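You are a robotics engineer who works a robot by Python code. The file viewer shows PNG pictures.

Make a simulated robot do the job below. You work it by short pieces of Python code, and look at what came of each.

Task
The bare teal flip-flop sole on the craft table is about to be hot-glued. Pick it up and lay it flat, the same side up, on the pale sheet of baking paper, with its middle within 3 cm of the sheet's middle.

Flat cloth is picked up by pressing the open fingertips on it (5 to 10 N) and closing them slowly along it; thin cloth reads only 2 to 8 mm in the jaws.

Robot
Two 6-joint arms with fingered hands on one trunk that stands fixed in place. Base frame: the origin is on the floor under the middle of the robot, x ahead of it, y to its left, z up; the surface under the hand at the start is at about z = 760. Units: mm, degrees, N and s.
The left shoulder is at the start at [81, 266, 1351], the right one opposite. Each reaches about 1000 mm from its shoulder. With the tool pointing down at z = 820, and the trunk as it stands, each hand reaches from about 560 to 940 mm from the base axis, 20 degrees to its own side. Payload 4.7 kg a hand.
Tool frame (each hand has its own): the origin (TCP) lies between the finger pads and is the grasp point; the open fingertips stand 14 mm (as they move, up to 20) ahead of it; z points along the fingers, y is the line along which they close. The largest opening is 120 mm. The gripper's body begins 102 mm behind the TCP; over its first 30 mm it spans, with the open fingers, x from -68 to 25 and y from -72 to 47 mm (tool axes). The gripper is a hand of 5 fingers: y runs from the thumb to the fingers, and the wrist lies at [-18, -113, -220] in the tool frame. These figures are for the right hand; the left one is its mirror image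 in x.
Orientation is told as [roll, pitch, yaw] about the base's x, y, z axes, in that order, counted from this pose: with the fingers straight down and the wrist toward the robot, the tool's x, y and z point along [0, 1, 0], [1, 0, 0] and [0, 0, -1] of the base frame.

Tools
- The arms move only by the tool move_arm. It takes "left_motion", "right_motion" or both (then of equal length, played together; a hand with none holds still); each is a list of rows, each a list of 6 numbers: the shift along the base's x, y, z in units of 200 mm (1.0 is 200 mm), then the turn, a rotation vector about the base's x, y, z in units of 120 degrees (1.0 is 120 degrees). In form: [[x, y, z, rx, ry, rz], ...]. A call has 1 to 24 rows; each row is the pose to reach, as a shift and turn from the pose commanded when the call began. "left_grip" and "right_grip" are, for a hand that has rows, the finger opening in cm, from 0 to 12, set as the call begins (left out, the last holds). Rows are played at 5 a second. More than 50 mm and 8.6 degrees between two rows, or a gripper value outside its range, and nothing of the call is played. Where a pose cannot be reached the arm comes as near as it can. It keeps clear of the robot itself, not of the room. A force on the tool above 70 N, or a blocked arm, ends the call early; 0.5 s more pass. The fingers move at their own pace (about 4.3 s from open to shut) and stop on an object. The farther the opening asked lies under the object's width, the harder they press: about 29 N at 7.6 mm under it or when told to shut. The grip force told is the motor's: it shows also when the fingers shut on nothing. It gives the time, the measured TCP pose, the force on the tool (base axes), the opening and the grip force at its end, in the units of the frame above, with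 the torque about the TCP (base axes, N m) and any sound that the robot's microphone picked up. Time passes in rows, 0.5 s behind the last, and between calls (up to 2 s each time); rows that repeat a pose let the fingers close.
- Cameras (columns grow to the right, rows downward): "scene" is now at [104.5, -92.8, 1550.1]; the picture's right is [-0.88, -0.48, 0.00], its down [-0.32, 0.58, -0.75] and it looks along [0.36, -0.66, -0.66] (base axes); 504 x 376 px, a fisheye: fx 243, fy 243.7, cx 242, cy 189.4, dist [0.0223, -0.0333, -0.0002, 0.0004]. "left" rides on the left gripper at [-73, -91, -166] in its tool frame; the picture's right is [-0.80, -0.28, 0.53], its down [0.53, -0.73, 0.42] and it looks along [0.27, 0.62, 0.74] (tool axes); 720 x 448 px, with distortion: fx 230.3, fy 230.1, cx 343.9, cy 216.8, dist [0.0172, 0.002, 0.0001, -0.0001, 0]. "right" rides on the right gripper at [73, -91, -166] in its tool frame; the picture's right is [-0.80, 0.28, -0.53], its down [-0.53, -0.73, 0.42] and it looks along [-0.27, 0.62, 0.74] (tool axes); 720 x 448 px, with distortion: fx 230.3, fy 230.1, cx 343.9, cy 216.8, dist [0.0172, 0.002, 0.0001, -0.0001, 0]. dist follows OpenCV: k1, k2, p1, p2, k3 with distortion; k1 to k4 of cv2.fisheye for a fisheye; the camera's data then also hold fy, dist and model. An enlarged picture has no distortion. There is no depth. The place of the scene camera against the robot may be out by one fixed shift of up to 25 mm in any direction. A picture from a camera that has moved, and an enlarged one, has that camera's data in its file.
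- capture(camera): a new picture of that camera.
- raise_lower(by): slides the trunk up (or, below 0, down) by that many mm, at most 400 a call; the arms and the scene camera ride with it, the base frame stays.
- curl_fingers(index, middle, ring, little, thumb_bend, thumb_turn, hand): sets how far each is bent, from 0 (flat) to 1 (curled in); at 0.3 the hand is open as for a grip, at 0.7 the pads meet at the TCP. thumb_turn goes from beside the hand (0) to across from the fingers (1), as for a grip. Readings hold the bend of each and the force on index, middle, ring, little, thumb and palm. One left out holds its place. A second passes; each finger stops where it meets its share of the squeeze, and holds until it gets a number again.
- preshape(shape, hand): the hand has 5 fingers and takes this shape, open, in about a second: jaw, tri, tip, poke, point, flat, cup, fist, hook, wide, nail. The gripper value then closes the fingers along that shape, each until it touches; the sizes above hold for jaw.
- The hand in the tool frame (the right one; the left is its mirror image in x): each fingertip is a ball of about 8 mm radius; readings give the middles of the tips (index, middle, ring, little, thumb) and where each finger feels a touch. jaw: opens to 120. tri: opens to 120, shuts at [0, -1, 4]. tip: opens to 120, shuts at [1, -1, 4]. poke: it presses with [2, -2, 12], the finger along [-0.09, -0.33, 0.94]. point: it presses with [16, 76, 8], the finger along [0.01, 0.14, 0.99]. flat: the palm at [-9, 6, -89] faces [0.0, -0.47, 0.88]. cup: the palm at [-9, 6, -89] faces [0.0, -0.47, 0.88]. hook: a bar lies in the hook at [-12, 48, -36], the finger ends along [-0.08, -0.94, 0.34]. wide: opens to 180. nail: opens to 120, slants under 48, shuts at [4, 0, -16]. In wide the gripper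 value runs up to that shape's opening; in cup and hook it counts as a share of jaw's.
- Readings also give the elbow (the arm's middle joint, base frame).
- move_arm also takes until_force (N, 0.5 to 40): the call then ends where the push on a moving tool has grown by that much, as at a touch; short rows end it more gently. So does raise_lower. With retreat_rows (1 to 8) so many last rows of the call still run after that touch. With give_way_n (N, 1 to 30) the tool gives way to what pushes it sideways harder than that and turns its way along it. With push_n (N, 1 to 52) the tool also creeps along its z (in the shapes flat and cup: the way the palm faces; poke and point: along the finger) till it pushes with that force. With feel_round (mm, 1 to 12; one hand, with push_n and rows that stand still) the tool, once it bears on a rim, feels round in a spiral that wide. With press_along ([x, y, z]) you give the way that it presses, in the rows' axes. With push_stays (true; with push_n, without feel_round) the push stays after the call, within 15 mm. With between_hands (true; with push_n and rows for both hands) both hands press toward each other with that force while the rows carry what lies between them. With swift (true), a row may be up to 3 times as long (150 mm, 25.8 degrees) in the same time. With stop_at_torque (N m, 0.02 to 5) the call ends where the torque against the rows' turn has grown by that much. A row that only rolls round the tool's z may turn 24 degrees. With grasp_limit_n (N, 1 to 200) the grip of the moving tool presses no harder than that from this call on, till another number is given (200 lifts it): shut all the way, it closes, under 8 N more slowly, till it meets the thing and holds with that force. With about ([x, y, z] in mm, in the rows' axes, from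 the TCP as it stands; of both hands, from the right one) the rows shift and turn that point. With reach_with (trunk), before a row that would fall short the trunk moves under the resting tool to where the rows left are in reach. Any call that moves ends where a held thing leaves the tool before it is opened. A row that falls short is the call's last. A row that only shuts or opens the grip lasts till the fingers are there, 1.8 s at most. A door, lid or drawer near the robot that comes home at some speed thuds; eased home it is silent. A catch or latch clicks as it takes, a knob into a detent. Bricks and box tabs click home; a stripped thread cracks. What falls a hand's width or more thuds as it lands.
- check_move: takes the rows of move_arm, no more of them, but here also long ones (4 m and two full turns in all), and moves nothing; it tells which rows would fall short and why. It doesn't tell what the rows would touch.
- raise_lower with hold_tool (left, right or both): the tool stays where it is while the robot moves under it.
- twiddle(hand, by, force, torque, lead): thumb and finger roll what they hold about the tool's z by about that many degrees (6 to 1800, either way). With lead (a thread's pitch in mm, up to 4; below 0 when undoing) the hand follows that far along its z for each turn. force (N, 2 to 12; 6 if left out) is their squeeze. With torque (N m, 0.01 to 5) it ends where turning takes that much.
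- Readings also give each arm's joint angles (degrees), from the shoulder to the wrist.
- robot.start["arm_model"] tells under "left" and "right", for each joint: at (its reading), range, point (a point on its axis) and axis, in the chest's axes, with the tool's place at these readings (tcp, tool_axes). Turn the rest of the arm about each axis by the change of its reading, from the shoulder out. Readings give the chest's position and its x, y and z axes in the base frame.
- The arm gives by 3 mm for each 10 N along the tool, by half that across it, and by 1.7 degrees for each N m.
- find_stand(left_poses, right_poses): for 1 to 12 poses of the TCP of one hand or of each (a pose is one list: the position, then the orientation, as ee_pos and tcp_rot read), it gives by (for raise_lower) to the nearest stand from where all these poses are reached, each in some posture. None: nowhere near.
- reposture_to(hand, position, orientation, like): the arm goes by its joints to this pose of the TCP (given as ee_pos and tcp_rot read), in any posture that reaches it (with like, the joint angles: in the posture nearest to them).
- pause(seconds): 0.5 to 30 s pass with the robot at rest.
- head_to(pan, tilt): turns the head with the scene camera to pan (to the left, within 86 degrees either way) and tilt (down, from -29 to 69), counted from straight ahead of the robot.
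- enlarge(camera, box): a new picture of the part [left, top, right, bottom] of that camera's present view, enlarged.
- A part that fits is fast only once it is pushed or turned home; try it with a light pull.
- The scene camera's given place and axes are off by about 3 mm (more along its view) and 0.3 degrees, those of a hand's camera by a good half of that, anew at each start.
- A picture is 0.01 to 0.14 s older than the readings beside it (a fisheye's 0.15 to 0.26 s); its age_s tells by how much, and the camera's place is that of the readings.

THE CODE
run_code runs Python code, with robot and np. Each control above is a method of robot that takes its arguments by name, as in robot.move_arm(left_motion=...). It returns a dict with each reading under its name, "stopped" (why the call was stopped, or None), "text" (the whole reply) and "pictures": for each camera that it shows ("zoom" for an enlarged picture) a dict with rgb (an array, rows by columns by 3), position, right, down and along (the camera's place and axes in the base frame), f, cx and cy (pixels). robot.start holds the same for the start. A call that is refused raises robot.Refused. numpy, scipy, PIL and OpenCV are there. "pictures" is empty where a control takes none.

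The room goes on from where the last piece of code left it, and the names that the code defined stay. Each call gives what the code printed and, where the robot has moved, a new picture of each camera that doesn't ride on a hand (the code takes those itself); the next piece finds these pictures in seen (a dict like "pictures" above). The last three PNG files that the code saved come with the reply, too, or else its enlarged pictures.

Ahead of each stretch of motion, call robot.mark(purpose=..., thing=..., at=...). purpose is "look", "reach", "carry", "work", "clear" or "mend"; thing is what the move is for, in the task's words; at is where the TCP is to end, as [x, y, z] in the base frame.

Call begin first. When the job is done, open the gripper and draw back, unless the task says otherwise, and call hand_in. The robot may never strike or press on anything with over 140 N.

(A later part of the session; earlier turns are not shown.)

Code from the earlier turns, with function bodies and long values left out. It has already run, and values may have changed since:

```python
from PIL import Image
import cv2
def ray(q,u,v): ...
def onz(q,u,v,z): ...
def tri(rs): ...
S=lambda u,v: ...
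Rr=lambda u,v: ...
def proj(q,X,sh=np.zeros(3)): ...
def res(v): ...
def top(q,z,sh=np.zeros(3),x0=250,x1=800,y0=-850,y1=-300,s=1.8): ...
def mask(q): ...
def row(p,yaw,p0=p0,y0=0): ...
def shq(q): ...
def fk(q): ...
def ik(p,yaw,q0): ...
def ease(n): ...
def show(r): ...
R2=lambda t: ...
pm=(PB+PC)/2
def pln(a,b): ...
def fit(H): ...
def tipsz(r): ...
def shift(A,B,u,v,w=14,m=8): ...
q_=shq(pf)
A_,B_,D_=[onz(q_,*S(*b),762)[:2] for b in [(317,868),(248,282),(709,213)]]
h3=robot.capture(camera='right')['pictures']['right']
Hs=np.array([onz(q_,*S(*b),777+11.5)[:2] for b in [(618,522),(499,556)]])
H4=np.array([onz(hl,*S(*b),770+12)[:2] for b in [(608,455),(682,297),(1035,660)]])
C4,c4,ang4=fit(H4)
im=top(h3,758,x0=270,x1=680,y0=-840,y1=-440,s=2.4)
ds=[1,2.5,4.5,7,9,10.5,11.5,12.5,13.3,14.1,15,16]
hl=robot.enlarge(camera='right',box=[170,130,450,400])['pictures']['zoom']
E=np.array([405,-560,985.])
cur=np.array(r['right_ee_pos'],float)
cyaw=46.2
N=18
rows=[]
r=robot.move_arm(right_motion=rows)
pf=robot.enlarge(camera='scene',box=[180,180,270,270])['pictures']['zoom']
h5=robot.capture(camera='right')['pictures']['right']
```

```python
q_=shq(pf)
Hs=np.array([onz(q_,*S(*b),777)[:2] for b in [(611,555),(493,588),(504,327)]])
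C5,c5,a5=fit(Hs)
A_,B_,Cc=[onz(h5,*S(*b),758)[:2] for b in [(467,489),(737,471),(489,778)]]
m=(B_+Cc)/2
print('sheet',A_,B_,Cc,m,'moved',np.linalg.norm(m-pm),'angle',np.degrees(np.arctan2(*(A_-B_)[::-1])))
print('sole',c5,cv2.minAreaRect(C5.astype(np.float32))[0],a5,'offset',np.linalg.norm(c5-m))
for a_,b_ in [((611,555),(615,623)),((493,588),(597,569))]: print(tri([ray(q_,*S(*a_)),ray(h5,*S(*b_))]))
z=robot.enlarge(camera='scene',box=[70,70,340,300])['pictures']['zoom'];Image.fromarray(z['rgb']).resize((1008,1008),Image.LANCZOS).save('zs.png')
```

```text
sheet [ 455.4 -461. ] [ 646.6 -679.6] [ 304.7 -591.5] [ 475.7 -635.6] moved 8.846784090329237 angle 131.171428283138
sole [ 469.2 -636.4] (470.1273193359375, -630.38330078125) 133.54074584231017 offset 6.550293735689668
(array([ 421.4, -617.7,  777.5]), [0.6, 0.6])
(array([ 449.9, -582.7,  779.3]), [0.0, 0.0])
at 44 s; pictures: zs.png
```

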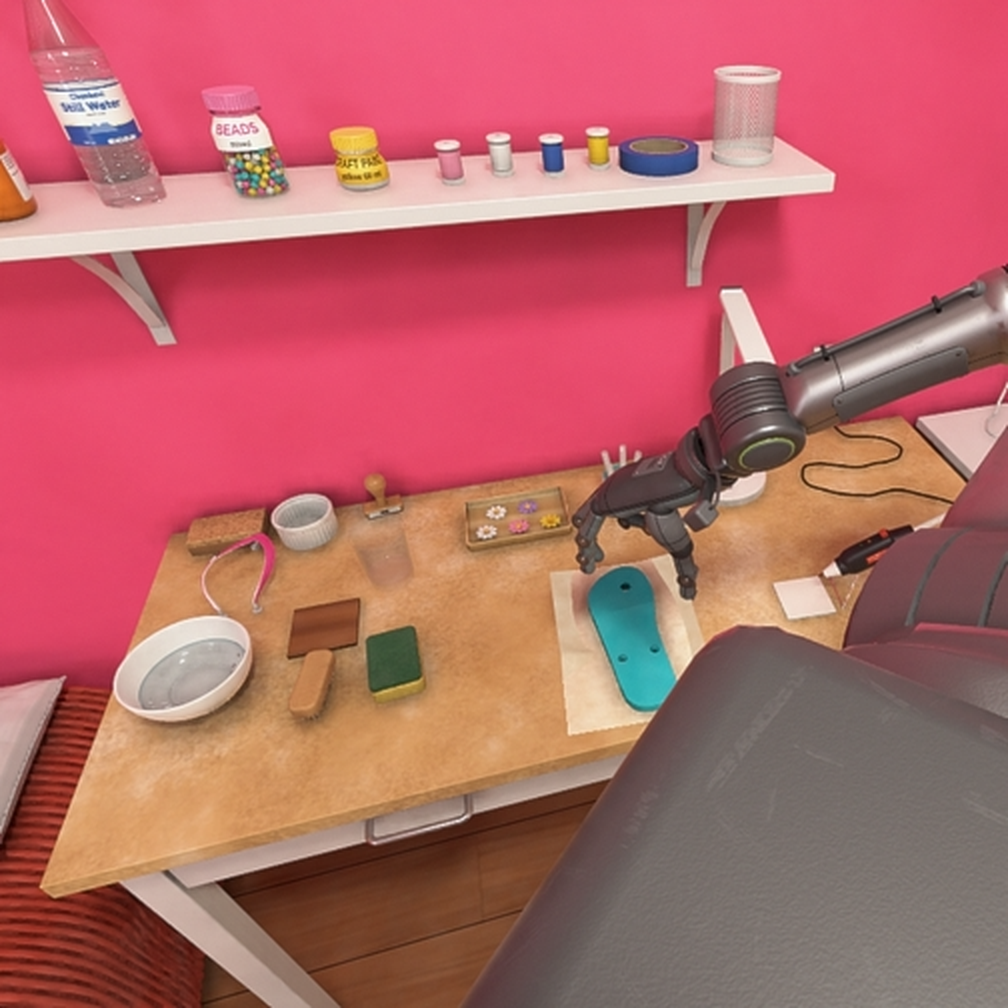

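Request:
hand_in()

```text
Handed in.
```

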